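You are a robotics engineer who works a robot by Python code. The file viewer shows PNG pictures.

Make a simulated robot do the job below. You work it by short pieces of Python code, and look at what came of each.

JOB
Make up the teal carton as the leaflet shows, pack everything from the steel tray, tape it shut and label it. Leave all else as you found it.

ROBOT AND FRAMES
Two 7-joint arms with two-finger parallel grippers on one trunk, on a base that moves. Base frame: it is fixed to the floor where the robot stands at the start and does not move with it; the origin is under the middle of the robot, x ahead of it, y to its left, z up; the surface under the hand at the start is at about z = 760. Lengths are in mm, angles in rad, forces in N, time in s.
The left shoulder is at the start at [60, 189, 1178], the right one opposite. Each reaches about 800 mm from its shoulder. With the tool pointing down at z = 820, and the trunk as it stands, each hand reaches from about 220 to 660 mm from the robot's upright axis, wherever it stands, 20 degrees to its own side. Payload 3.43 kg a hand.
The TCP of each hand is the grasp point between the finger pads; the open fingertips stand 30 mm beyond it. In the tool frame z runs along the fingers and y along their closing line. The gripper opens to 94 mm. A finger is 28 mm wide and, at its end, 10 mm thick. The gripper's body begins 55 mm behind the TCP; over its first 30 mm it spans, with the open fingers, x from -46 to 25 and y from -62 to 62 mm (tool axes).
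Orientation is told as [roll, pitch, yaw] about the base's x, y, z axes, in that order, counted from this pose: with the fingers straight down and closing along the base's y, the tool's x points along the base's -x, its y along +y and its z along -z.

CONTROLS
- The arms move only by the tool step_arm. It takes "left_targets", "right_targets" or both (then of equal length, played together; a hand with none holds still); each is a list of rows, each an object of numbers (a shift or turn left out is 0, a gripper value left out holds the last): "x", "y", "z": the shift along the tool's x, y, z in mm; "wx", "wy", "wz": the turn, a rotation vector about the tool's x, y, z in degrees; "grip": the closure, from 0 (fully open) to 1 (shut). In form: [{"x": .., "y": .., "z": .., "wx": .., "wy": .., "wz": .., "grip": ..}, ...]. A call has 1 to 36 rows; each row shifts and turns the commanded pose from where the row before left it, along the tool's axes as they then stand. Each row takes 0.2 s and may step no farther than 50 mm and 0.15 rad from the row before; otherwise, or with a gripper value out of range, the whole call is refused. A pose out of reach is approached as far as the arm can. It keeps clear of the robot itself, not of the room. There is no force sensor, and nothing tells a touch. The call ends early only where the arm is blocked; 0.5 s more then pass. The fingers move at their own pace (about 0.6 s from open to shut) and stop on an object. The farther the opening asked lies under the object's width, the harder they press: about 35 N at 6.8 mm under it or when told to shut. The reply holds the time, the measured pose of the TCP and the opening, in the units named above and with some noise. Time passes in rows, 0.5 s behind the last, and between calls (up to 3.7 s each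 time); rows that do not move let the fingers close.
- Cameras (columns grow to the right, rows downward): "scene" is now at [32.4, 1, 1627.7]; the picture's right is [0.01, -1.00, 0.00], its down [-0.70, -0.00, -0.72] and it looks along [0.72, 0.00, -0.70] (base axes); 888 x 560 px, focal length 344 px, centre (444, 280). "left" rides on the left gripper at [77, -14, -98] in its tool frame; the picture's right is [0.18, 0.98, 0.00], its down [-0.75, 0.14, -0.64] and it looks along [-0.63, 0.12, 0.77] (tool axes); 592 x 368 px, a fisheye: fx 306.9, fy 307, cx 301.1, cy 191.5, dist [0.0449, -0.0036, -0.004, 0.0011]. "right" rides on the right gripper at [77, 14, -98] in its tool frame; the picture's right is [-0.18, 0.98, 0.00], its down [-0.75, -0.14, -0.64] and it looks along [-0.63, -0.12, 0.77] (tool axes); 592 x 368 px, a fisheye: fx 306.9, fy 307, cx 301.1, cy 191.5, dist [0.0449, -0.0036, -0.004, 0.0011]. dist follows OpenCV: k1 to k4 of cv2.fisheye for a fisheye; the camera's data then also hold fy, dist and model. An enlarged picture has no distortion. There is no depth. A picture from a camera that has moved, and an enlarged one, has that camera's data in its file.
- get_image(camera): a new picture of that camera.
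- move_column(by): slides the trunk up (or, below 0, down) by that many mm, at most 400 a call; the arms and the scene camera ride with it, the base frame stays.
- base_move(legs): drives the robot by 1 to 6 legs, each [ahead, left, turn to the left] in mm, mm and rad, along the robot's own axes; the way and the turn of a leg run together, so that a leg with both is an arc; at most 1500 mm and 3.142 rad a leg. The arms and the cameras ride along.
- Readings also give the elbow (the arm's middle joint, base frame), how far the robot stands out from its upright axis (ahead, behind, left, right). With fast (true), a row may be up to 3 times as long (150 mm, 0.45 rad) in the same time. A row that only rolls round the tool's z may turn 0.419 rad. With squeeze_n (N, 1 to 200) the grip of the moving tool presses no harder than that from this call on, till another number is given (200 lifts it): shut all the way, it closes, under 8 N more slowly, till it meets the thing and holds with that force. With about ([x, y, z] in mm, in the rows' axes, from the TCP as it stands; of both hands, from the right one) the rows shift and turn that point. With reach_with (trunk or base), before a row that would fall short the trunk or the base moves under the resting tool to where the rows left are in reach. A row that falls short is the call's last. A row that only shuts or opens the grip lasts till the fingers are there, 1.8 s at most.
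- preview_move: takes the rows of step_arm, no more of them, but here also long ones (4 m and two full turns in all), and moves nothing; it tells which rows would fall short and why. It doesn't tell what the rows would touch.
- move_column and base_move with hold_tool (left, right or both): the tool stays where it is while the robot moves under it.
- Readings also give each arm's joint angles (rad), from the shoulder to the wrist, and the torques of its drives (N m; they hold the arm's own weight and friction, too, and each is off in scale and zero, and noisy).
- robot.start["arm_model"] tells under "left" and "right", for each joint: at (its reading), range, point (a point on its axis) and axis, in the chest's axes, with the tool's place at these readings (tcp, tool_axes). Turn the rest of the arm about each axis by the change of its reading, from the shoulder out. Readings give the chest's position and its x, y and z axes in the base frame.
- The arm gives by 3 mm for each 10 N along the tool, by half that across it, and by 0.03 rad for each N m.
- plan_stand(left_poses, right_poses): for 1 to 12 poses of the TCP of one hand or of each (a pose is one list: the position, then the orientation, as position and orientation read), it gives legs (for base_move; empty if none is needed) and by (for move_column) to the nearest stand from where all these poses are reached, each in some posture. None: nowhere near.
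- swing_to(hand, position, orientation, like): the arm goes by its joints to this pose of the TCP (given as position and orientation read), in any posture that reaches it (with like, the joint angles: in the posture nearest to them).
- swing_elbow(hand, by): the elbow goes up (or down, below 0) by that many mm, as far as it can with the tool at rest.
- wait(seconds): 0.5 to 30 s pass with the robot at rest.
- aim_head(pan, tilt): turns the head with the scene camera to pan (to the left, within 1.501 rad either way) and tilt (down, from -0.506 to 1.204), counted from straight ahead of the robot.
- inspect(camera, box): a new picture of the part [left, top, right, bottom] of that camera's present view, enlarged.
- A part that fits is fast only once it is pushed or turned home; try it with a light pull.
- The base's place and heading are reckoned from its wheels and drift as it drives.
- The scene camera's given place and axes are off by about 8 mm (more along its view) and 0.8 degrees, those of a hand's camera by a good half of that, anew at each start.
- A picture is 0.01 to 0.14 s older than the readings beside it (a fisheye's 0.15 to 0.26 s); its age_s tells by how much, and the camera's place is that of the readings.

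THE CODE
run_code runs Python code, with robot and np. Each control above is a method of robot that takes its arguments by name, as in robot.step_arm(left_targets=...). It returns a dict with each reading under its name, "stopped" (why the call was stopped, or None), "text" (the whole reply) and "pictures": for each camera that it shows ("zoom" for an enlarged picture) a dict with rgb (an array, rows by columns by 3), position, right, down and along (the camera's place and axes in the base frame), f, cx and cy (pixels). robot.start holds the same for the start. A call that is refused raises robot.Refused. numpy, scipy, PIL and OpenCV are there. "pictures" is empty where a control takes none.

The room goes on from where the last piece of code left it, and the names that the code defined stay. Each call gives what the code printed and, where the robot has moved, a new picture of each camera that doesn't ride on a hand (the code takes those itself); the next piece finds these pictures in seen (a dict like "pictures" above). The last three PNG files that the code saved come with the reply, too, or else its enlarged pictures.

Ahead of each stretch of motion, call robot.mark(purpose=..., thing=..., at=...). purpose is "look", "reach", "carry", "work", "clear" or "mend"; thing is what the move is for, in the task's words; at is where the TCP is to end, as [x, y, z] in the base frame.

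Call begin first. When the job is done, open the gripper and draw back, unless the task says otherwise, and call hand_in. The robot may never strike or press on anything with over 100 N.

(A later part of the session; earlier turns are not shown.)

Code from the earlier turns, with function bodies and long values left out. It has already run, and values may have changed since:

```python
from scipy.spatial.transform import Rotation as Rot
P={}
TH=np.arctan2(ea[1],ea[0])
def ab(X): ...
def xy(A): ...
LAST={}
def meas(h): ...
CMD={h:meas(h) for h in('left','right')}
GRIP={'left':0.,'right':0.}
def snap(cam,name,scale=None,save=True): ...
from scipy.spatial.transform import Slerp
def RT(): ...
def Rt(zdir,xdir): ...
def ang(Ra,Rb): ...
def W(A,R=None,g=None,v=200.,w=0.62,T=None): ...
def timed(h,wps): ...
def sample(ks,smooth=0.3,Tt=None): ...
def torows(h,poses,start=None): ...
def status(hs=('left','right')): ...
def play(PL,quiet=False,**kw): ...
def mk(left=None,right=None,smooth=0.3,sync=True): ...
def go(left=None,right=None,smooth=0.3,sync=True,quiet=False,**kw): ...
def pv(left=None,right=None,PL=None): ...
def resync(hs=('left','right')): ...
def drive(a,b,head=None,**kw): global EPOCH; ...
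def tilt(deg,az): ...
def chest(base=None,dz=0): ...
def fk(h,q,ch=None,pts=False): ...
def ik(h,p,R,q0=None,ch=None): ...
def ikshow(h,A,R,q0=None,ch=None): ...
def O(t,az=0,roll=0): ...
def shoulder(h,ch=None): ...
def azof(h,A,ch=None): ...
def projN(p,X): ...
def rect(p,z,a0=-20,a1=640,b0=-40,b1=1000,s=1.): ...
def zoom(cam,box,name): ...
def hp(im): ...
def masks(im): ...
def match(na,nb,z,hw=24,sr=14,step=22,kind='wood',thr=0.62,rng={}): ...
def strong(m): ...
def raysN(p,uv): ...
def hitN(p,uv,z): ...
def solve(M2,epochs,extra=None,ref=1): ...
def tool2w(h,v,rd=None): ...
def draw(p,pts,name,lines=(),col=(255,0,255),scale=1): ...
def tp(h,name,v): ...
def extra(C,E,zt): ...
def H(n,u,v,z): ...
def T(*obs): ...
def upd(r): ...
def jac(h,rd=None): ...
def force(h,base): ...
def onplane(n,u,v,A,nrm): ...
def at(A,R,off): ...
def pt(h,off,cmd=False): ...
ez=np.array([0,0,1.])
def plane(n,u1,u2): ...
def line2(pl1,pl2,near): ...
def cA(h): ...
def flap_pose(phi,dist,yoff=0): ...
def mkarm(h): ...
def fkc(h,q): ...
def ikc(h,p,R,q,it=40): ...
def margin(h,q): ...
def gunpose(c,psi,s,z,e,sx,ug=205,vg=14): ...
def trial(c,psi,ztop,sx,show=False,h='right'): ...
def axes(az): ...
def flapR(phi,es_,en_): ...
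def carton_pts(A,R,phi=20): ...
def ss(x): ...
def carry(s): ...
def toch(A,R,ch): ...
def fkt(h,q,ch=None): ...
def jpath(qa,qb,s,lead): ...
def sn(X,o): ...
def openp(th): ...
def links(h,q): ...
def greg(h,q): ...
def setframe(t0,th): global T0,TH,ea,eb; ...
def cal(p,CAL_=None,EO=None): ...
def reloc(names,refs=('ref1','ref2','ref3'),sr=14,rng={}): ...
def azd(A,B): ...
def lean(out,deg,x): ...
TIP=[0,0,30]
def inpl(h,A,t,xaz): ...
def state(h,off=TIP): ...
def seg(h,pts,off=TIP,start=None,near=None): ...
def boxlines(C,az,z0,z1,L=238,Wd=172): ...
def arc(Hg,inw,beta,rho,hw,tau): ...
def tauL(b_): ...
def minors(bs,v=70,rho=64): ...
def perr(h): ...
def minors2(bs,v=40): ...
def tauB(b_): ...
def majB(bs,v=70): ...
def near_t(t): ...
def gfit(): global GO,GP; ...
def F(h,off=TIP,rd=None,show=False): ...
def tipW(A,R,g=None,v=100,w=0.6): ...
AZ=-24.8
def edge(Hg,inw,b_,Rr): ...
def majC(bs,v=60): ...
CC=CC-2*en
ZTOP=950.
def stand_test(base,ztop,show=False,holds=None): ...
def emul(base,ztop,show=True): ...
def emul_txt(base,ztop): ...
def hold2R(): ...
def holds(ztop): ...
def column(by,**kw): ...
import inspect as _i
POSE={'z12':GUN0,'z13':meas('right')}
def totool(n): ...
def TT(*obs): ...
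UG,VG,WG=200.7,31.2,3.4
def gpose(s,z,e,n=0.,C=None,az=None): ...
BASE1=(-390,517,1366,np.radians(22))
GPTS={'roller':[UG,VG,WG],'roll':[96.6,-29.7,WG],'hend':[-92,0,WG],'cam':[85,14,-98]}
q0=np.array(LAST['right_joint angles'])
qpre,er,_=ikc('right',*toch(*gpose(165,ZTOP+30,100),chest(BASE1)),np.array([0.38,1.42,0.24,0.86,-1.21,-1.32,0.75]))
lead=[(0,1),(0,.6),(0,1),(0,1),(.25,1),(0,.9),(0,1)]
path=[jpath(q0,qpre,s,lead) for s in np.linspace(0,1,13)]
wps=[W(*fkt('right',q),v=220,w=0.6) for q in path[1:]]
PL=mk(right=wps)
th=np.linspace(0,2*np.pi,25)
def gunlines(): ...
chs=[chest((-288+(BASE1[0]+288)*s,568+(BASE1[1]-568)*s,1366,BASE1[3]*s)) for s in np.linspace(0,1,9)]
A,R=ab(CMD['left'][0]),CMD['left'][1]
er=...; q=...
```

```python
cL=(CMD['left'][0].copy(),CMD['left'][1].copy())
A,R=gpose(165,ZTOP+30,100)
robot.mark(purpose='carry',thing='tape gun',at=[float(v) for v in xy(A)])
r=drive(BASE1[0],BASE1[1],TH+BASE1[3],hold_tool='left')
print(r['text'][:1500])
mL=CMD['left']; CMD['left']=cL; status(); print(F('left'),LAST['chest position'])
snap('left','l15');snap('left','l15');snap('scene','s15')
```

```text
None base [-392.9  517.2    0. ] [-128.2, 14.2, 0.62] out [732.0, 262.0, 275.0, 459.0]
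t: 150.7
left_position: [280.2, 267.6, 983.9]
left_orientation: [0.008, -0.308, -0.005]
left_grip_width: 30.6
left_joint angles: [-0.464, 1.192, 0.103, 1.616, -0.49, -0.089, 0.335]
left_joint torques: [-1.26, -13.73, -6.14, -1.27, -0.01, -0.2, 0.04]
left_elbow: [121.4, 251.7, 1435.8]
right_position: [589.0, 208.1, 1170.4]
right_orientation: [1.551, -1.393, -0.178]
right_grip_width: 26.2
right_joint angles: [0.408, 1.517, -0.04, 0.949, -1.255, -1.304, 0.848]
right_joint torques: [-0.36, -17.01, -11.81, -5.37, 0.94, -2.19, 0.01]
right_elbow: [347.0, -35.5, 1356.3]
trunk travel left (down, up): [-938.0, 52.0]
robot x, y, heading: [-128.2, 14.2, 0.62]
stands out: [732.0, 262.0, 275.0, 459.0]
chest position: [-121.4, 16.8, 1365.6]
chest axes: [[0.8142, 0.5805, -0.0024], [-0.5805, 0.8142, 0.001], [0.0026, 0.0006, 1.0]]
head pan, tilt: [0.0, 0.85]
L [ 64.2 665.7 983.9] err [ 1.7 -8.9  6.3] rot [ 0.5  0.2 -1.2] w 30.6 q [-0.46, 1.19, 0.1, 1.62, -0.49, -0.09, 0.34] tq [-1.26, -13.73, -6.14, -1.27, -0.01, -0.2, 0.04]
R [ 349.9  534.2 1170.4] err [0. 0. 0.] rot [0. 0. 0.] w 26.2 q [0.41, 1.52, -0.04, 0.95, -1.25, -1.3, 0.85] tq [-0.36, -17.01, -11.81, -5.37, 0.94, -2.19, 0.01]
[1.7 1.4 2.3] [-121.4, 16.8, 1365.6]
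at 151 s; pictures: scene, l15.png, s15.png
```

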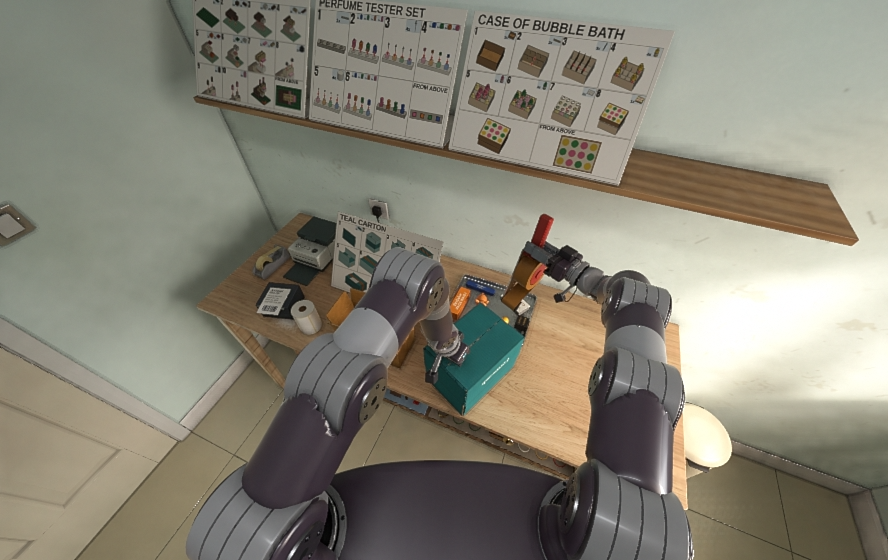

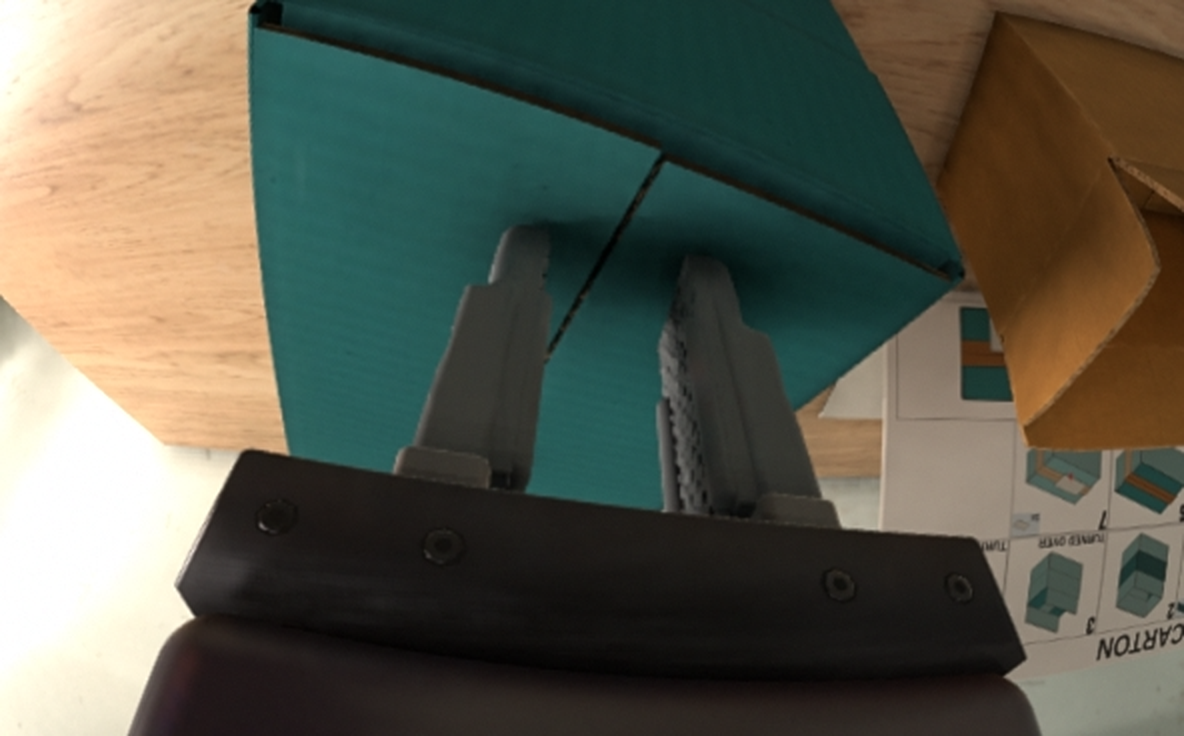

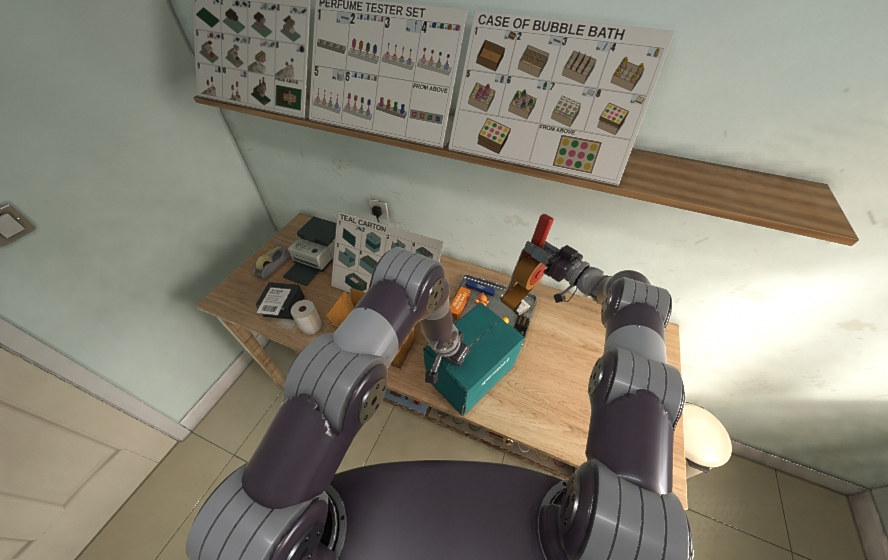

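```python
CMD['left']=(mL[0]-np.array([0,0,2.]),mL[1])
zoom('scene',[480,300,680,450],'w16')
reloc(['w16'])
zoom('scene',[410,290,560,420],'z16')
draw(cal(P['z16']),[],'ov16',lines=boxlines(CC,AZ,850,950,245,175),scale=1.3)
draw(cal(P['l15']),[],'ovl15',lines=boxlines(CC,AZ,850,950,245,175),scale=2)
```

```text
51 shift [-1.5 -4.7 -8.8] res 0.15 at [161.3 431.6]
59 shift [0.1 0.1 0.2] res 0.13 at [185.7 438.1]
at 151 s; pictures: z16.png, ov16.png, ovl15.png
```

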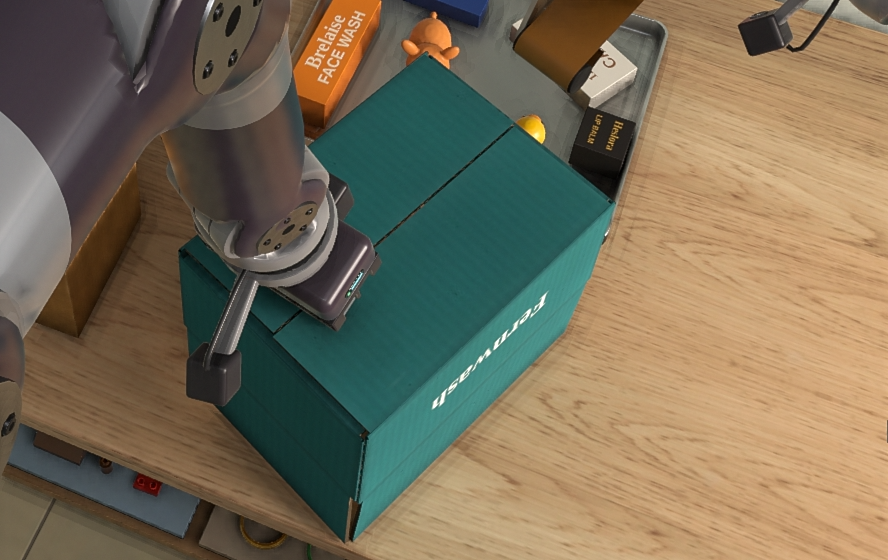

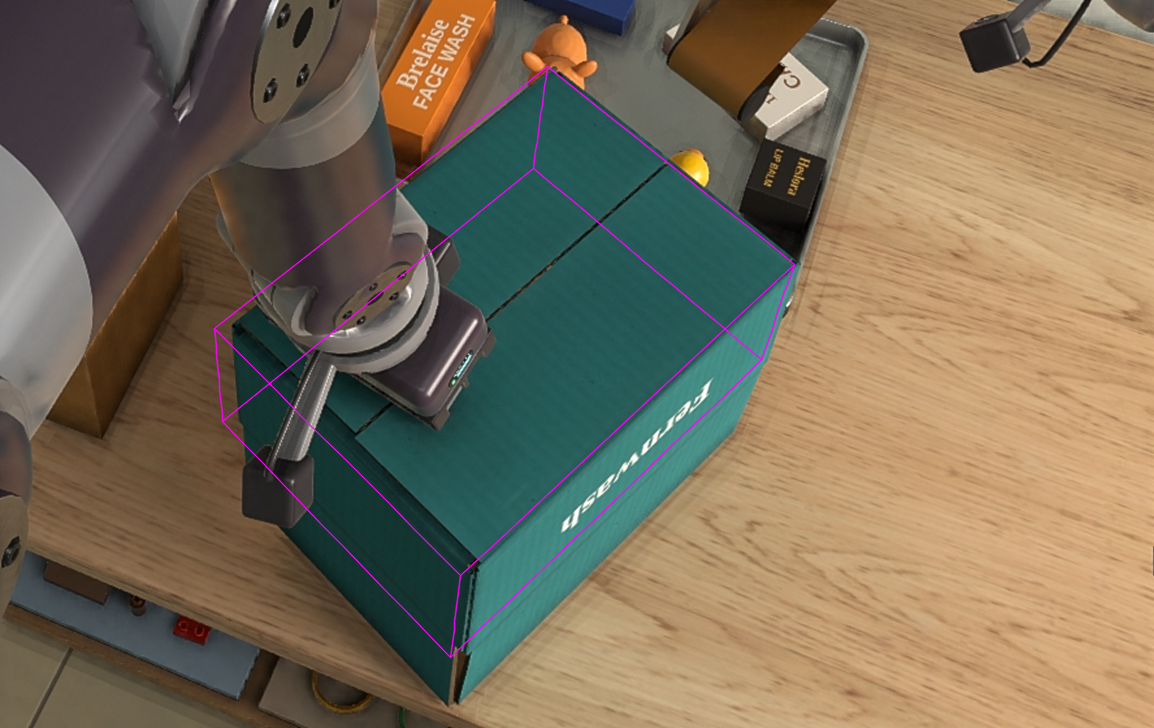

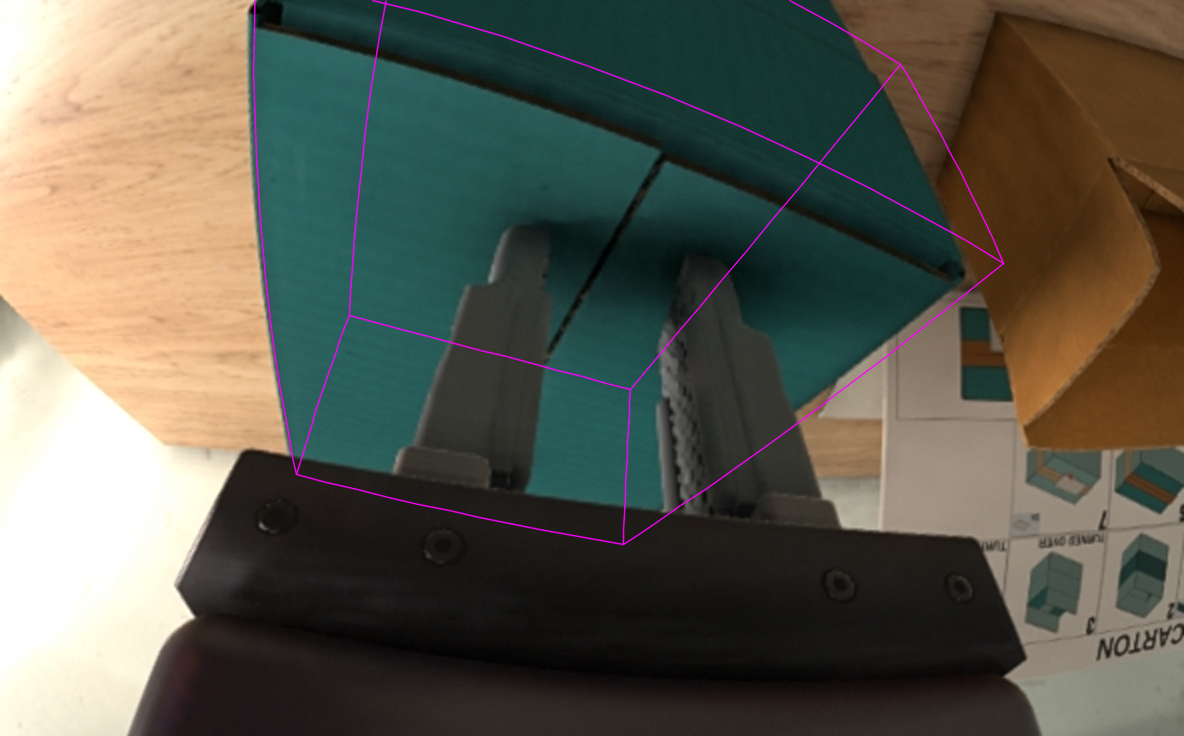

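```python
print('seam near',T(('z16',274,333),('l15',665/2,153/2)))
print('corner near-left',T(('z16',180,251),('l15',962/2,270/2)))
print('corner near-right',T(('z16',364,436),('l15',254/2,10/2)))
for z in (948,951,954):
    Q=np.array([H('z16',u,v,z) for u,v in [(428,52),(614,202),(365,435),(179,251),(513,126),(274,333),(378,245)]])
    print(z,Q[:,:2].round(1).tolist())
    print('  C',Q[:4].mean(0),'seam az',azd(Q[4]-Q[5]) if 'azd' in globals() else None,'L',np.linalg.norm(Q[0]-Q[3]),np.linalg.norm(Q[1]-Q[2]),'W',np.linalg.norm(Q[0]-Q[1]),np.linalg.norm(Q[3]-Q[2]),np.linalg.norm(Q[4]-Q[5]))
print('tips',[ab(meas('left')[0]+meas('left')[1]@np.array([14,s*15,30])) for s in(1,-1)])
```

```text
seam near (array([ 38.7, 682.1, 946.4]), [0.0, 0.0])
corner near-left (array([ 69.7, 761.1, 946.4]), [0.3, 0.3])
corner near-right (array([ -3.9, 606.2, 949. ]), [0.3, 0.3])
948 [[287.9, 661.6], [214.8, 505.6], [-3.0, 606.0], [68.3, 761.5], [248.5, 586.0], [37.9, 681.7], [122.6, 642.0]]
Traceback (most recent call last):
  File "code113", line 7, in <module>
    print('  C',Q[:4].mean(0),'seam az',azd(Q[4]-Q[5]) if 'azd' in globals() else None,'L',np.linalg.norm(Q[0]-Q[3]),np.linalg.norm(Q[1]-Q[2]),'W',np.linalg.norm(Q[0]-Q[1]),np.linalg.norm(Q[3]-Q[2]),np.linalg.norm(Q[4]-Q[5]))
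                                        ~~~^^^^^^^^^^^
TypeError: azd() missing 1 required positional argument: 'B'
at 151 s; pictures: none, as the robot has not moved
```

```python
CC=np.array([142.5,633.8,0]); AZ=-24.5; es,en=axes(AZ); ZTOP=947.5
POSE['z17']=meas('right')
zoom('scene',[480,240,600,315],'z17')
UG,VG,WG=199.0,32.0,6.5
def gunlines():
    L=[]
    for w in(WG-24,WG+24):
        L.append([[UG+12*np.cos(t),VG+12*np.sin(t),w] for t in th]); L.append([[94.5+53*np.cos(t),-28+53*np.sin(t),w] for t in th])
    L.append([[186,9,WG-25],[186,9,WG+25]])
    return [np.array(l) for l in L]
draw(totool('z17'),[], 'ov17',lines=gunlines(),scale=1.3)
def roller(cmd=False):
    p,R=CMD['right'] if cmd else meas('right'); X=ab(p+R@np.array([UG,VG,WG])); D=X-CC; u=RT().T@(-R[:,0]) if False else -R[:,0]
    return np.array([D@es,D@en,X[2]-ZTOP]).round(1)
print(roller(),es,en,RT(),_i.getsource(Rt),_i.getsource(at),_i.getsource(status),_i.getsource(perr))
```

```text
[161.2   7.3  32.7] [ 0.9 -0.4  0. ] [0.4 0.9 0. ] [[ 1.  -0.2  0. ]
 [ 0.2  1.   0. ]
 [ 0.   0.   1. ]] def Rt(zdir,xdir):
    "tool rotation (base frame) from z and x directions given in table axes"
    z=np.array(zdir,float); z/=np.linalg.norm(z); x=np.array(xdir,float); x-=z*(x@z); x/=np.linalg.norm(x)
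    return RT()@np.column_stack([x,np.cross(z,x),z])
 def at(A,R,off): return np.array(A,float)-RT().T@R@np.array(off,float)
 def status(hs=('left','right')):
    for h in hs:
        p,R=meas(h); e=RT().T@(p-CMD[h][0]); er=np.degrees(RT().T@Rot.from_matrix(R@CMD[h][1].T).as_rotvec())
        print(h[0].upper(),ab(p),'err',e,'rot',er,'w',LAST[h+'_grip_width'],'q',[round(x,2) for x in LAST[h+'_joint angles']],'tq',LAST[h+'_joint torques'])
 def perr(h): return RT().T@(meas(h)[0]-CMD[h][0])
at 151 s; pictures: z17.png, ov17.png
```

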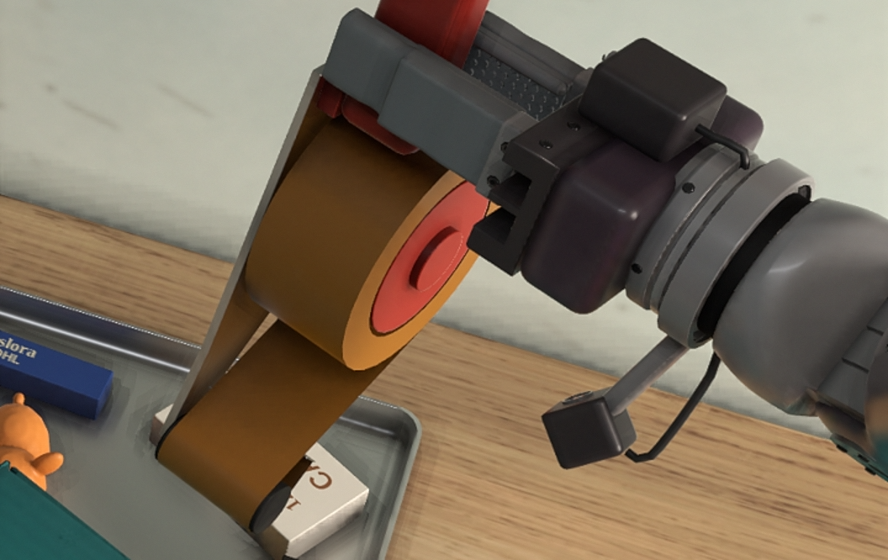

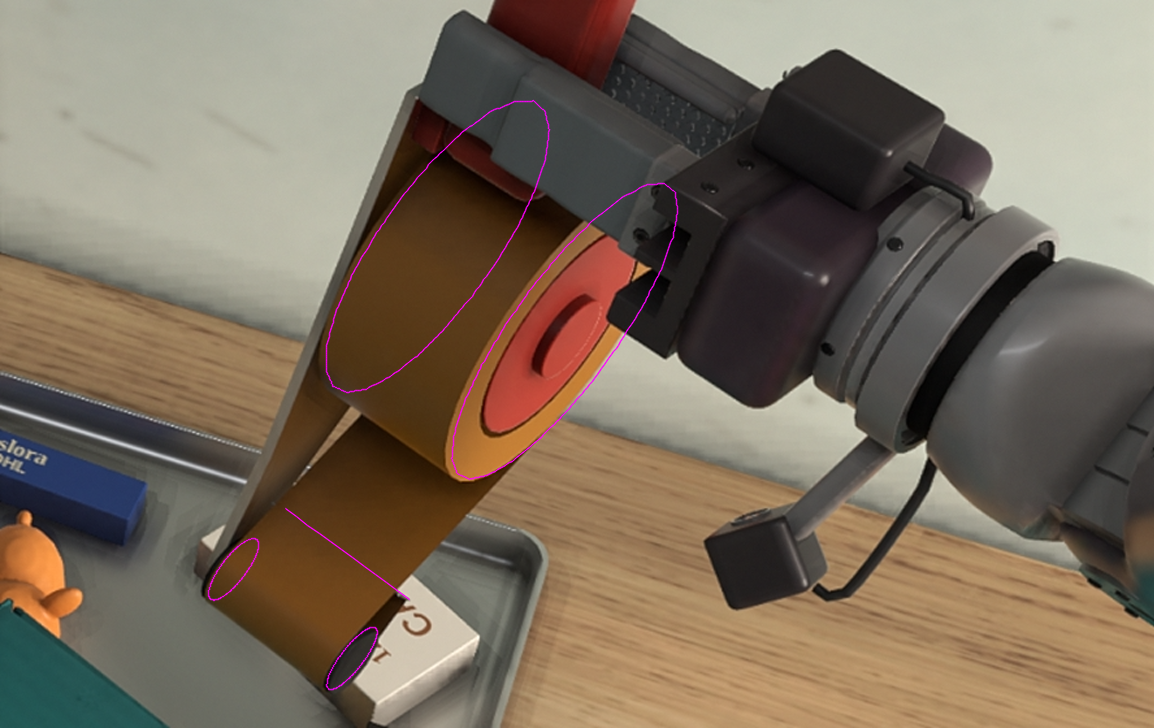

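```python
GS=[161.2,32.7,100.,7.3]
def gway(pts,start=None):
    s0=np.array(start or GS,float); out=[]
    for p in pts:
        s1=np.array(p[:4],float); v=p[4]; n=int(max(1,np.linalg.norm((s1-s0)[[0,1,3]])/10,abs(s1[2]-s0[2])/3))
        T_=max(np.linalg.norm((s1-s0)[[0,1,3]])/v,np.radians(abs(s1[2]-s0[2]))/0.5)
        for k in np.arange(1,n+1)/n:
            q=s0+(s1-s0)*k; out.append(W(*gpose(q[0],ZTOP+q[1],q[2],q[3]),v=240,T=T_/n))
        s0=s1
    return out,list(s0)
def gelev(cmd=False):
    p,R=CMD['right'] if cmd else meas('right'); u=-(RT().T@R)[:,0]; return round(float(np.degrees(np.arctan2(u[2],-u@es))),1)
def grep(): print('roller',roller(),'cmd',roller(True),'e',gelev(),gelev(True),'tq',LAST['right_joint torques'],'FL',F('left'),'w',LAST['right_grip_width'])
def gmove(pts,left=None,check=True,**kw):
    global GS
    w,s=gway(pts); PL=mk(left=left,right=w,**kw)
    if check: pv(PL=PL)
    play(PL,quiet=True); GS=s; grep()
robot.mark(purpose='reach',thing='far end wall of the carton with the tape gun',at=[float(v) for v in xy(gpose(141,ZTOP-50,100)[0])])
w,s=gway([(146,-10,100,0,100),(141,-50,100,0,80)]); pv(right=w)
```

```text
rows 7 every row is in reach
at 151 s; pictures: scene
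```

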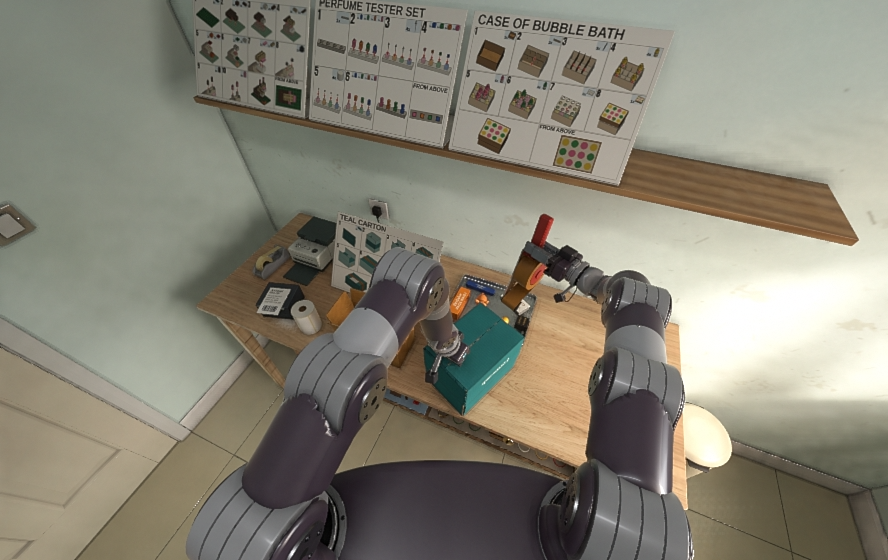

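```python
Lp=ab(CMD['left'][0])
gmove([(146,-10,100,0,100),(141,-50,100,0,80)],left=[W(Lp-[0,0,3],None,v=20)],check=False)
status(); print(LAST['chest position'])
POSE['z18']=meas('right')
zoom('scene',[420,260,600,375],'z18')
draw(totool('z18'),[], 'ov18',lines=gunlines(),scale=1.3)
```

```text
roller [139.3  -0.8 -48.9] cmd [141.  -0. -50.] e 100.2 100.0 tq [-0.12, -16.33, -10.99, -4.88, 0.92, -2.42, -0.04] FL [-0.6  1.5  4.7] w 26.2
L [ 63.8 670.7 980.9] err [0.2 1.2 2. ] rot [ 0.   0.  -0.2] w 30.8 q [-0.46, 1.2, 0.1, 1.62, -0.5, -0.09, 0.35] tq [-1.05, -13.64, -6.26, -1.71, 0.05, -0.51, 0.08]
R [ 327.2  542.  1088.8] err [-1.  -0.1  0.9] rot [-0.1  0.3 -0.2] w 26.2 q [0.41, 1.74, -0.03, 0.78, -1.24, -1.32, 0.79] tq [-0.12, -16.33, -10.99, -4.88, 0.92, -2.42, -0.04]
[-121.3, 16.8, 1365.6]
at 153 s; pictures: scene, z18.png, ov18.png
```

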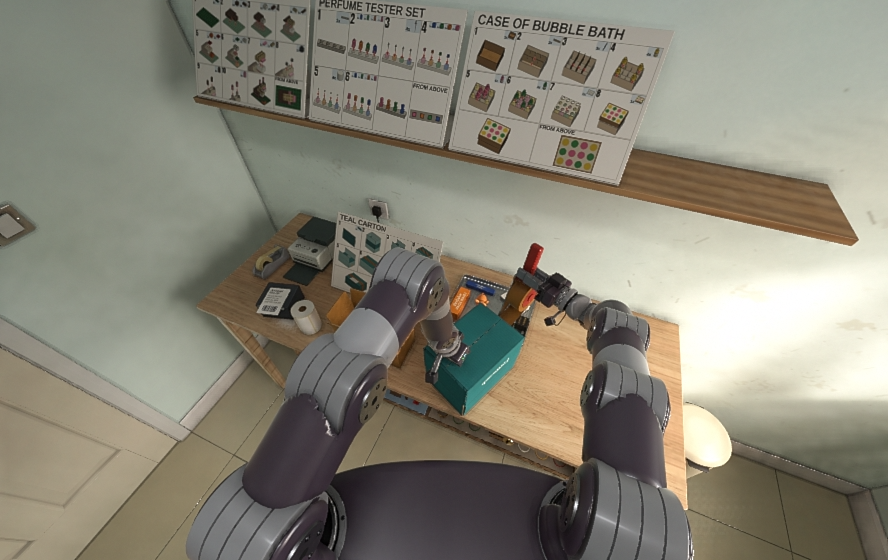

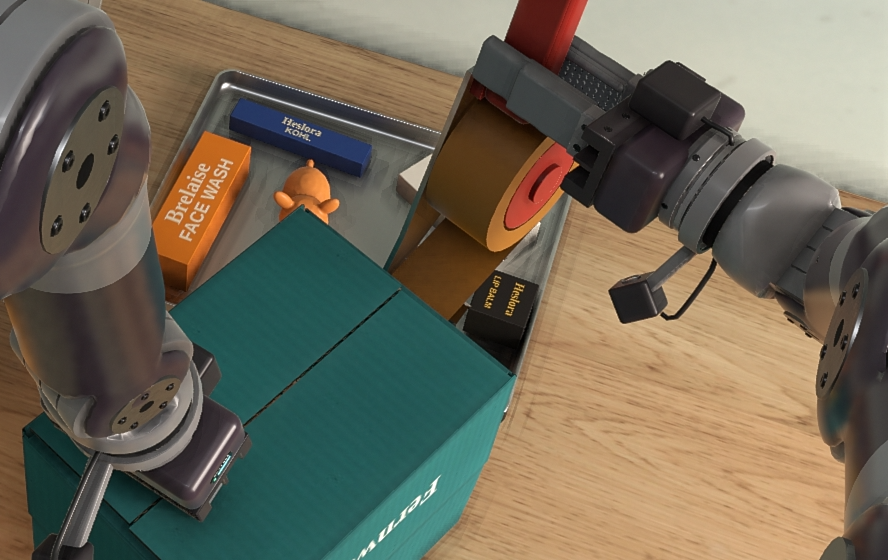

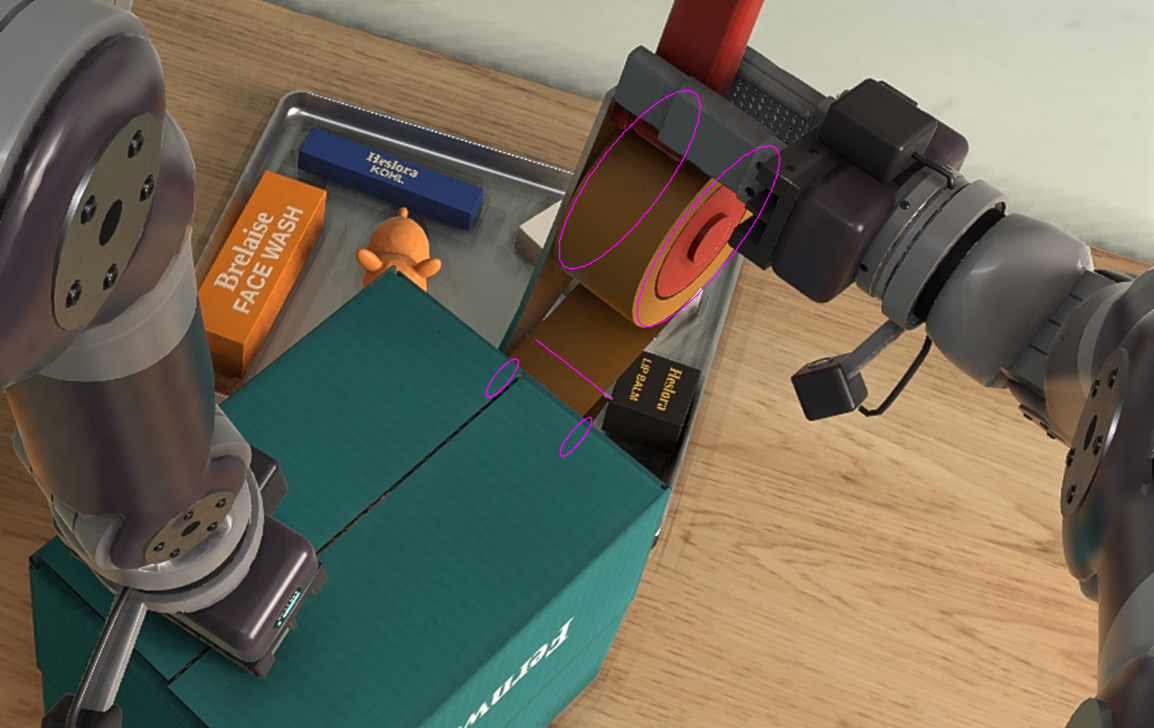

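```python
robot.mark(purpose='work',thing='tape the bottom seam',at=[float(v) for v in xy(gpose(130,ZTOP-50,100)[0])])
Lp=ab(CMD['left'][0])
gmove([(130,-50,100,0,20)],left=[W(Lp-[0,0,3],None,v=20)],check=False)
status()
POSE['z19']=meas('right')
zoom('scene',[420,260,600,375],'z19'); snap('left','l19');snap('right','r19')
```

```text
roller [134.7  -0.3 -49.7] cmd [130.   0. -50.] e 98.7 100.0 tq [-3.02, -14.45, -9.34, -3.58, 0.47, -3.03, 1.01] FL [-1.   2.9 10.2] w 26.2
L [ 62.6 669.6 980.9] err [-1.  0.  5.] rot [-0.1 -0.2 -0. ] w 30.8 q [-0.46, 1.2, 0.1, 1.61, -0.49, -0.09, 0.34] tq [-1.78, -11.21, -4.63, -1.26, -0.03, -0.36, 0.03]
R [ 318.5  546.4 1089.7] err [ 0.3 -0.2  1.8] rot [-0.7 -1.1 -0.4] w 26.2 q [0.4, 1.68, 0.01, 0.86, -1.22, -1.33, 0.7] tq [-3.02, -14.45, -9.34, -3.58, 0.47, -3.03, 1.01]
at 154 s; pictures: scene, z19.png, l19.png, r19.png
```

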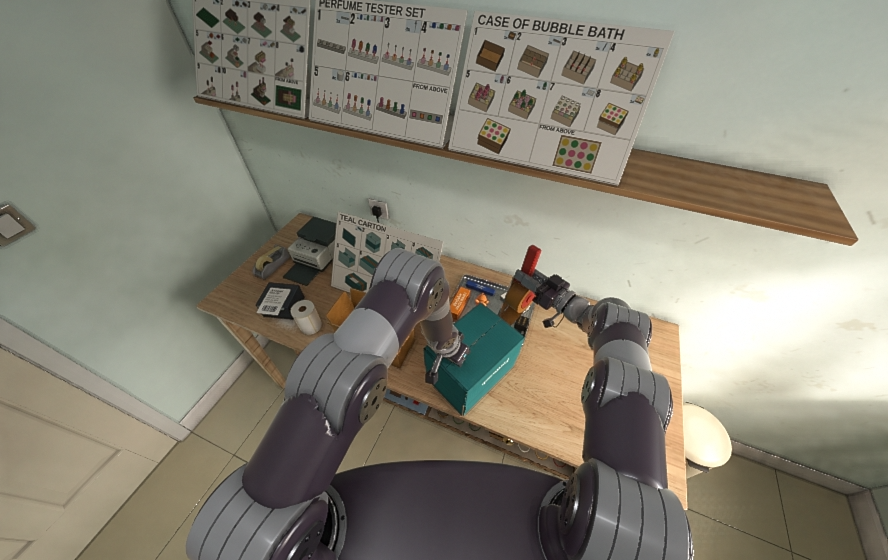

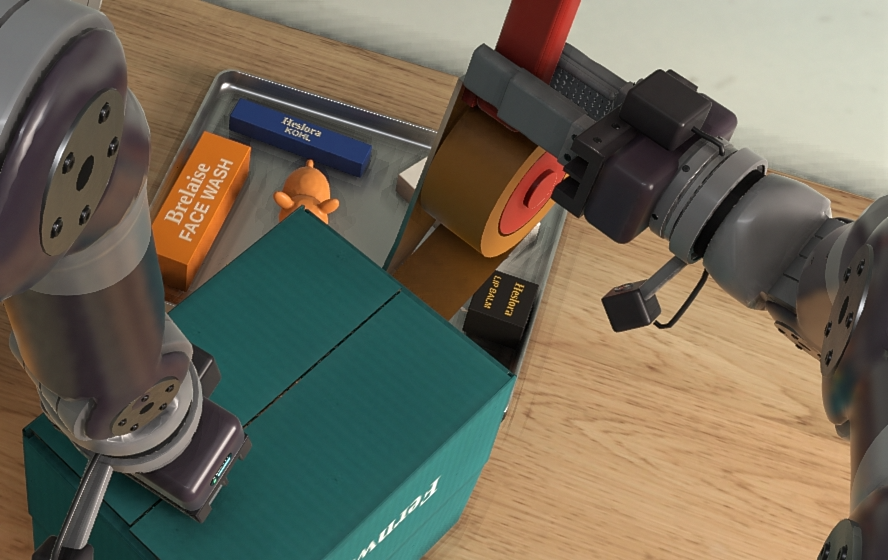

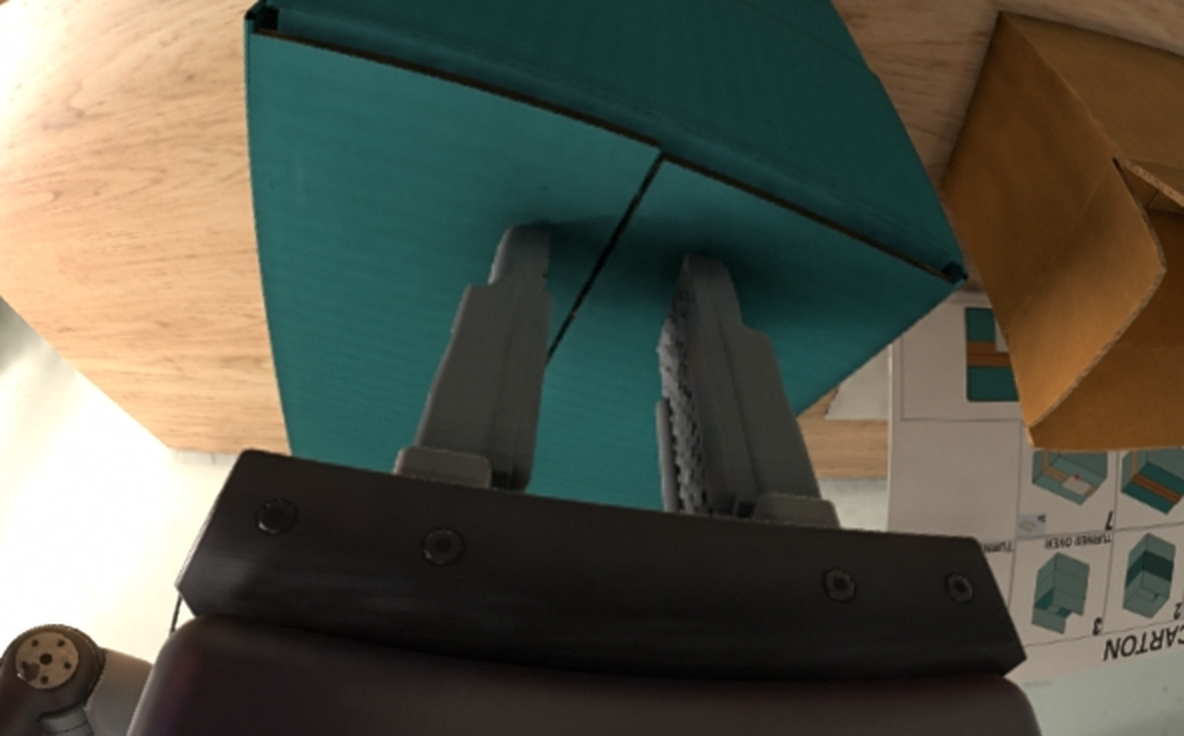

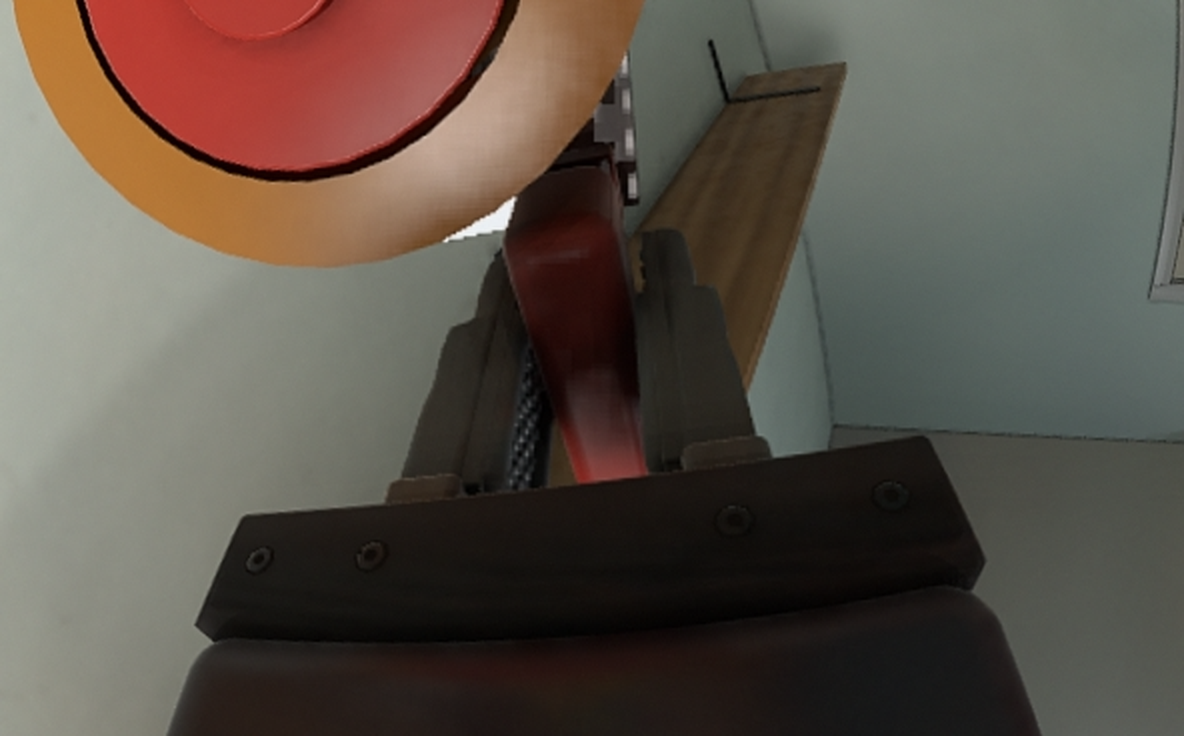

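```python
print(F('right',[UG,VG,WG]))
gmove([(130,-12,99,0,40)],check=False)
print(F('right',[UG,VG,WG])); status()
POSE['z20']=meas('right')
zoom('scene',[420,260,600,375],'z20'); snap('left','l20')
```

```text
[ 4.8 -1.8 -5.4]
roller [135.2  -0.7 -11.9] cmd [130.   0. -12.] e 97.7 99.0 tq [-3.07, -15.08, -9.68, -3.59, 0.35, -2.84, 0.91] FL [-0.8  2.6 10.5] w 26.2
[ 4.3 -1.8 -4.6]
L [ 62.6 669.5 980.9] err [-1.  -0.1  5. ] rot [-0.1 -0.   0.1] w 30.8 q [-0.46, 1.2, 0.1, 1.61, -0.5, -0.09, 0.35] tq [-1.72, -11.21, -4.1, -1.16, 0.07, -0.28, 0.0]
R [ 315.8  547.1 1128.5] err [ 0.6 -0.8  1.5] rot [-0.6 -1.1 -0. ] w 26.2 q [0.4, 1.51, 0.06, 1.02, -1.21, -1.35, 0.65] tq [-3.07, -15.08, -9.68, -3.59, 0.35, -2.84, 0.91]
at 156 s; pictures: scene, z20.png, l20.png
```

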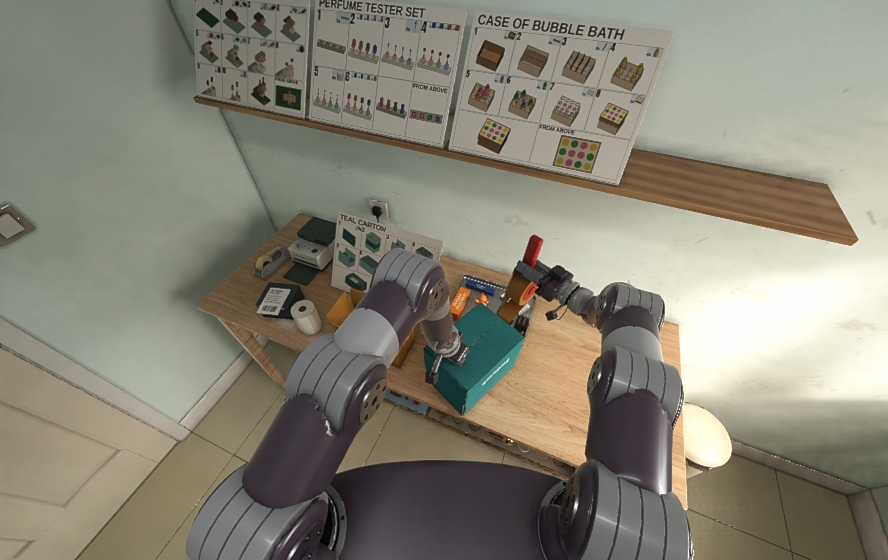

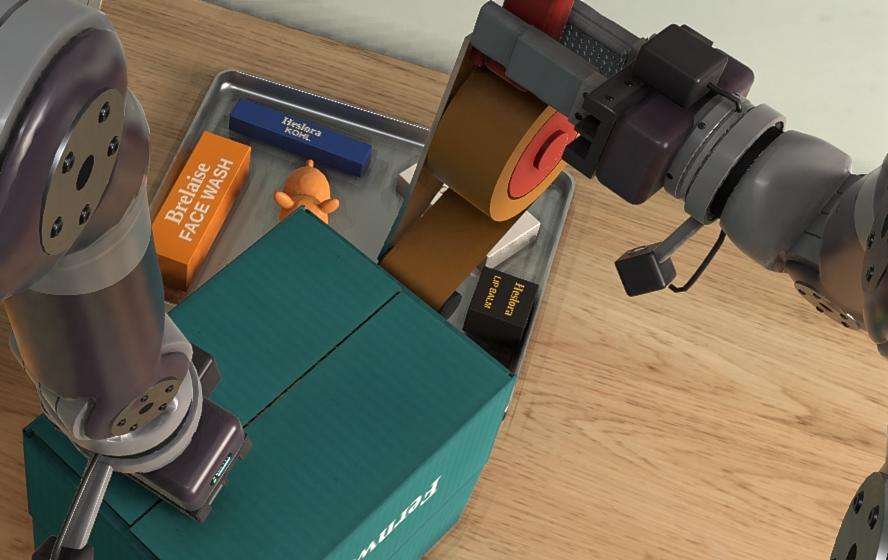

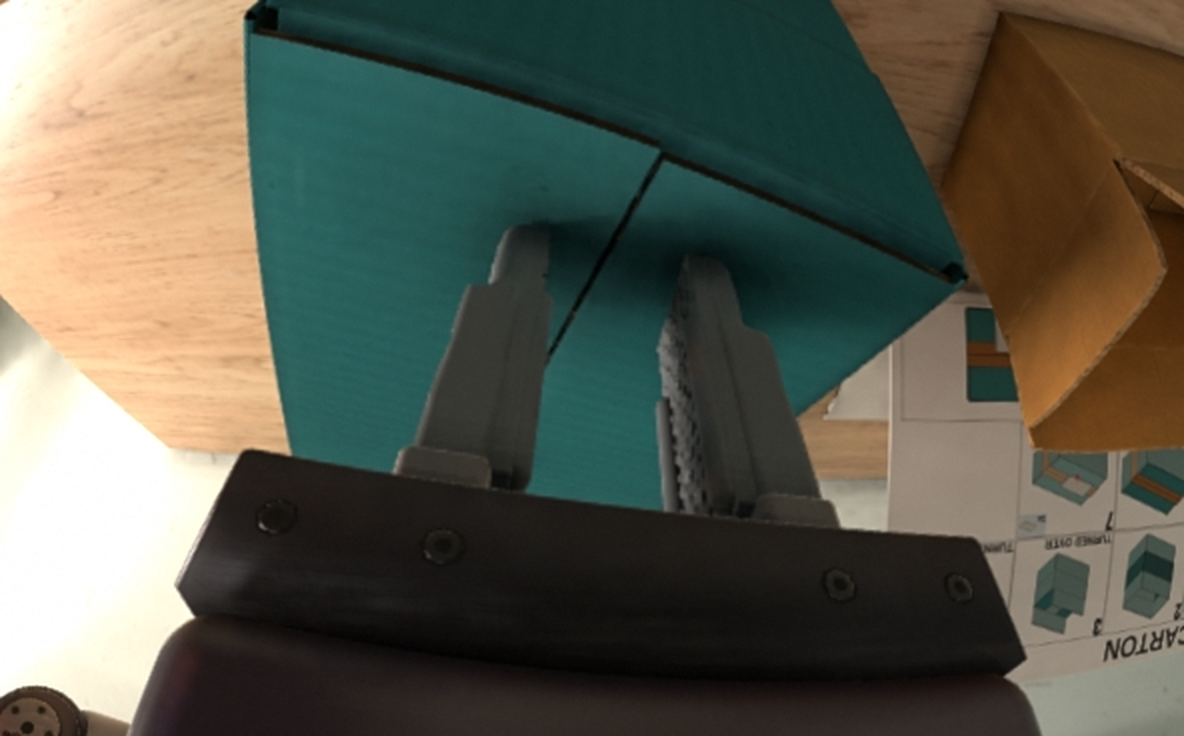

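```python
gmove([(130,-3,98,0,40),(127,3,96,0,35),(122,7.5,94,0,35),(114,9,91,0,35),(80,9,86,0,45)],check=True)
print(F('right',[UG,VG,WG])); status()
POSE['z21']=meas('right')
zoom('scene',[450,280,550,343],'z21')
```

```text
rows 10 every row is in reach
roller [79.   0.5 12.7] cmd [80.  0.  9.] e 86.1 86.0 tq [-1.06, -10.76, -6.03, -1.3, -0.08, -0.04, -0.22] FL [1.4 1.8 7.8] w 26.2
[0.1 0.2 6.8]
L [ 62.3 669.2 980.9] err [-1.3 -0.4  5. ] rot [-0.1 -0.1  0. ] w 30.8 q [-0.46, 1.2, 0.1, 1.61, -0.5, -0.09, 0.35] tq [-1.22, -11.3, -4.31, -0.18, -0.03, 0.04, 0.05]
R [ 228.2  587.2 1160.9] err [-0.8 -0.   3.7] rot [ 0.2 -0.  -0.1] w 26.2 q [0.3, 1.16, 0.28, 1.46, -1.07, -1.46, 0.14] tq [-1.06, -10.76, -6.03, -1.3, -0.08, -0.04, -0.22]
at 158 s; pictures: scene, z21.png
```

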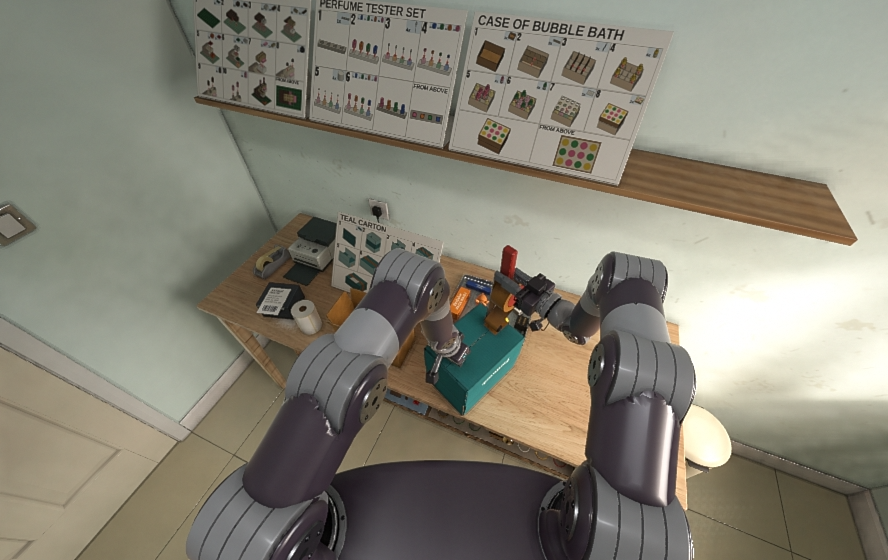

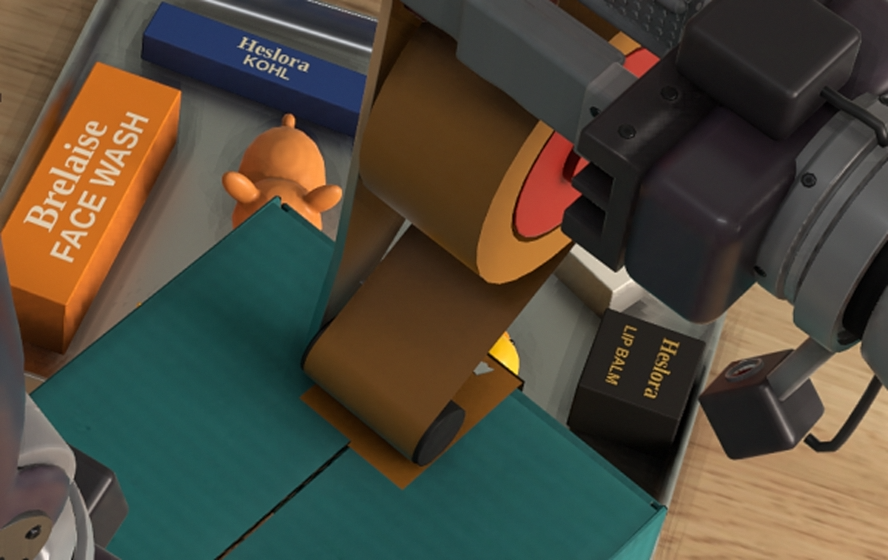

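```python
R1=CMD['left'][1]; R2=hold2R(); print(np.degrees(ang(R1,R2)))
t1=pt('left',TIP,cmd=True); print(sn(t1,CC),t1)
def slerp(Ra,Rb,s): return Slerp([0,1],Rot.from_matrix(np.array([Ra,Rb])))(s).as_matrix()
H2=CC-60*es+66*en
lw=[tipW(t1+[0,0,16],R1,v=60)]
for s in np.linspace(0,1,7)[1:]:
    A=(t1*(1-s)+(H2+ZTOP*ez)*s); A[2]=ZTOP+14+8*np.sin(np.pi*s)
    lw.append(tipW(A,slerp(R1,R2,s),g=GRIP['left']+(1-GRIP['left'])*min(1,s*1.5),v=100,w=0.6))
q=np.array(LAST['left_joint angles'])
for w_ in lw:
    q,er,J=ikc('left',*toch(ab(w_['p']),w_['R'],chest()),q,12); print(q.round(2).tolist(),round(er,1))
# lowest corner of the closed fingertip
cs=np.array([[x,y,30] for x in(-14,14) for y in(-10,10)]); print([(R2@(c-np.array(TIP)))[2].round(1) for c in cs])
w,s=gway([(15,9,76,0,60)])
PL=mk(right=w); n0=len(PL['right']); PLl=mk(left=lw)['left']
PLa={'right':PL['right'],'left':[(CMD['left'][0],CMD['left'][1],GRIP['left'])]*(n0-1)+PLl}
pv(PL=PLa)
```

```text
102.62817420216345
[-77.7   1.8 947.3] [ 72.5 667.6 947.3]
[-0.46, 1.21, 0.03, 1.65, -0.63, -0.07, 0.47] 0.0
[-0.41, 1.21, 0.04, 1.65, -0.84, -0.16, 0.34] 0.0
[-0.35, 1.22, 0.04, 1.64, -1.1, -0.23, 0.26] 0.0
[-0.29, 1.25, 0.02, 1.6, -1.39, -0.3, 0.2] 0.0
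[-0.24, 1.29, -0.0, 1.52, -1.69, -0.38, 0.16] 0.0
[-0.2, 1.34, -0.01, 1.4, -1.96, -0.47, 0.11] 0.0
[-0.17, 1.4, -0.02, 1.25, -2.19, -0.59, 0.04] 0.0
[np.float64(-0.1), np.float64(7.6), np.float64(-7.6), np.float64(0.1)]
rows 24 every row is in reach
at 158 s; pictures: scene
```

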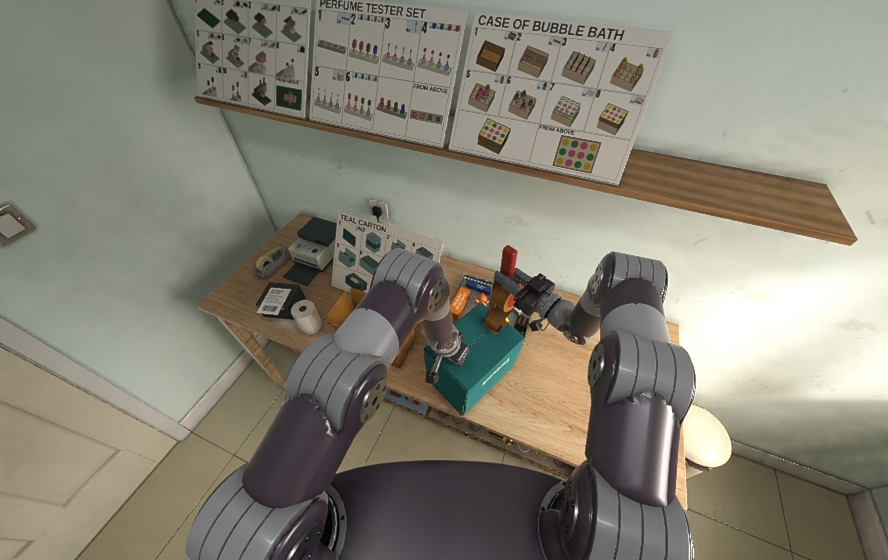

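```python
robot.mark(purpose='work',thing='tape the bottom seam',at=[float(v) for v in xy(gpose(28,ZTOP+9.5,80)[0])])
gmove([(28,9.5,80,0,60)],check=False)
lw2=lw+[tipW(H2+(ZTOP+2)*ez,R2,g=1,v=40)]
robot.mark(purpose='reach',thing='hold the carton down beside the seam',at=[float(v) for v in lw2[-1]['p']])
go(left=lw2); grep(); print(sn(pt('left',TIP),CC))
POSE['z22']=meas('right')
zoom('scene',[410,280,590,395],'z22'); snap('left','l22')
```

```text
roller [26.5 -0.5 12.5] cmd [28.   0.   9.5] e 80.0 80.0 tq [-1.0, -9.22, -5.77, -1.09, -0.13, 0.18, 0.1] FL [0.7 1.  9.2] w 26.3
L [108.1 731.3 980.4] err [-0.7  0.   4.4] rot [-0.1 -0.2 -0.1] w 0.1 q [-0.17, 1.47, -0.13, 1.32, -2.15, -0.58, -0.01] tq [0.02, -13.79, -6.22, -2.13, -0.12, 0.18, 0.06]
roller [26.5  1.3 13.7] cmd [28.   0.   9.5] e 80.0 80.0 tq [-0.71, -9.66, -5.97, -1.01, -0.05, 0.24, 0.05] FL [ 0.9 -2.   5.4] w 26.3
[-60.5  65.7 954. ]
at 164 s; pictures: scene, z22.png, l22.png
```

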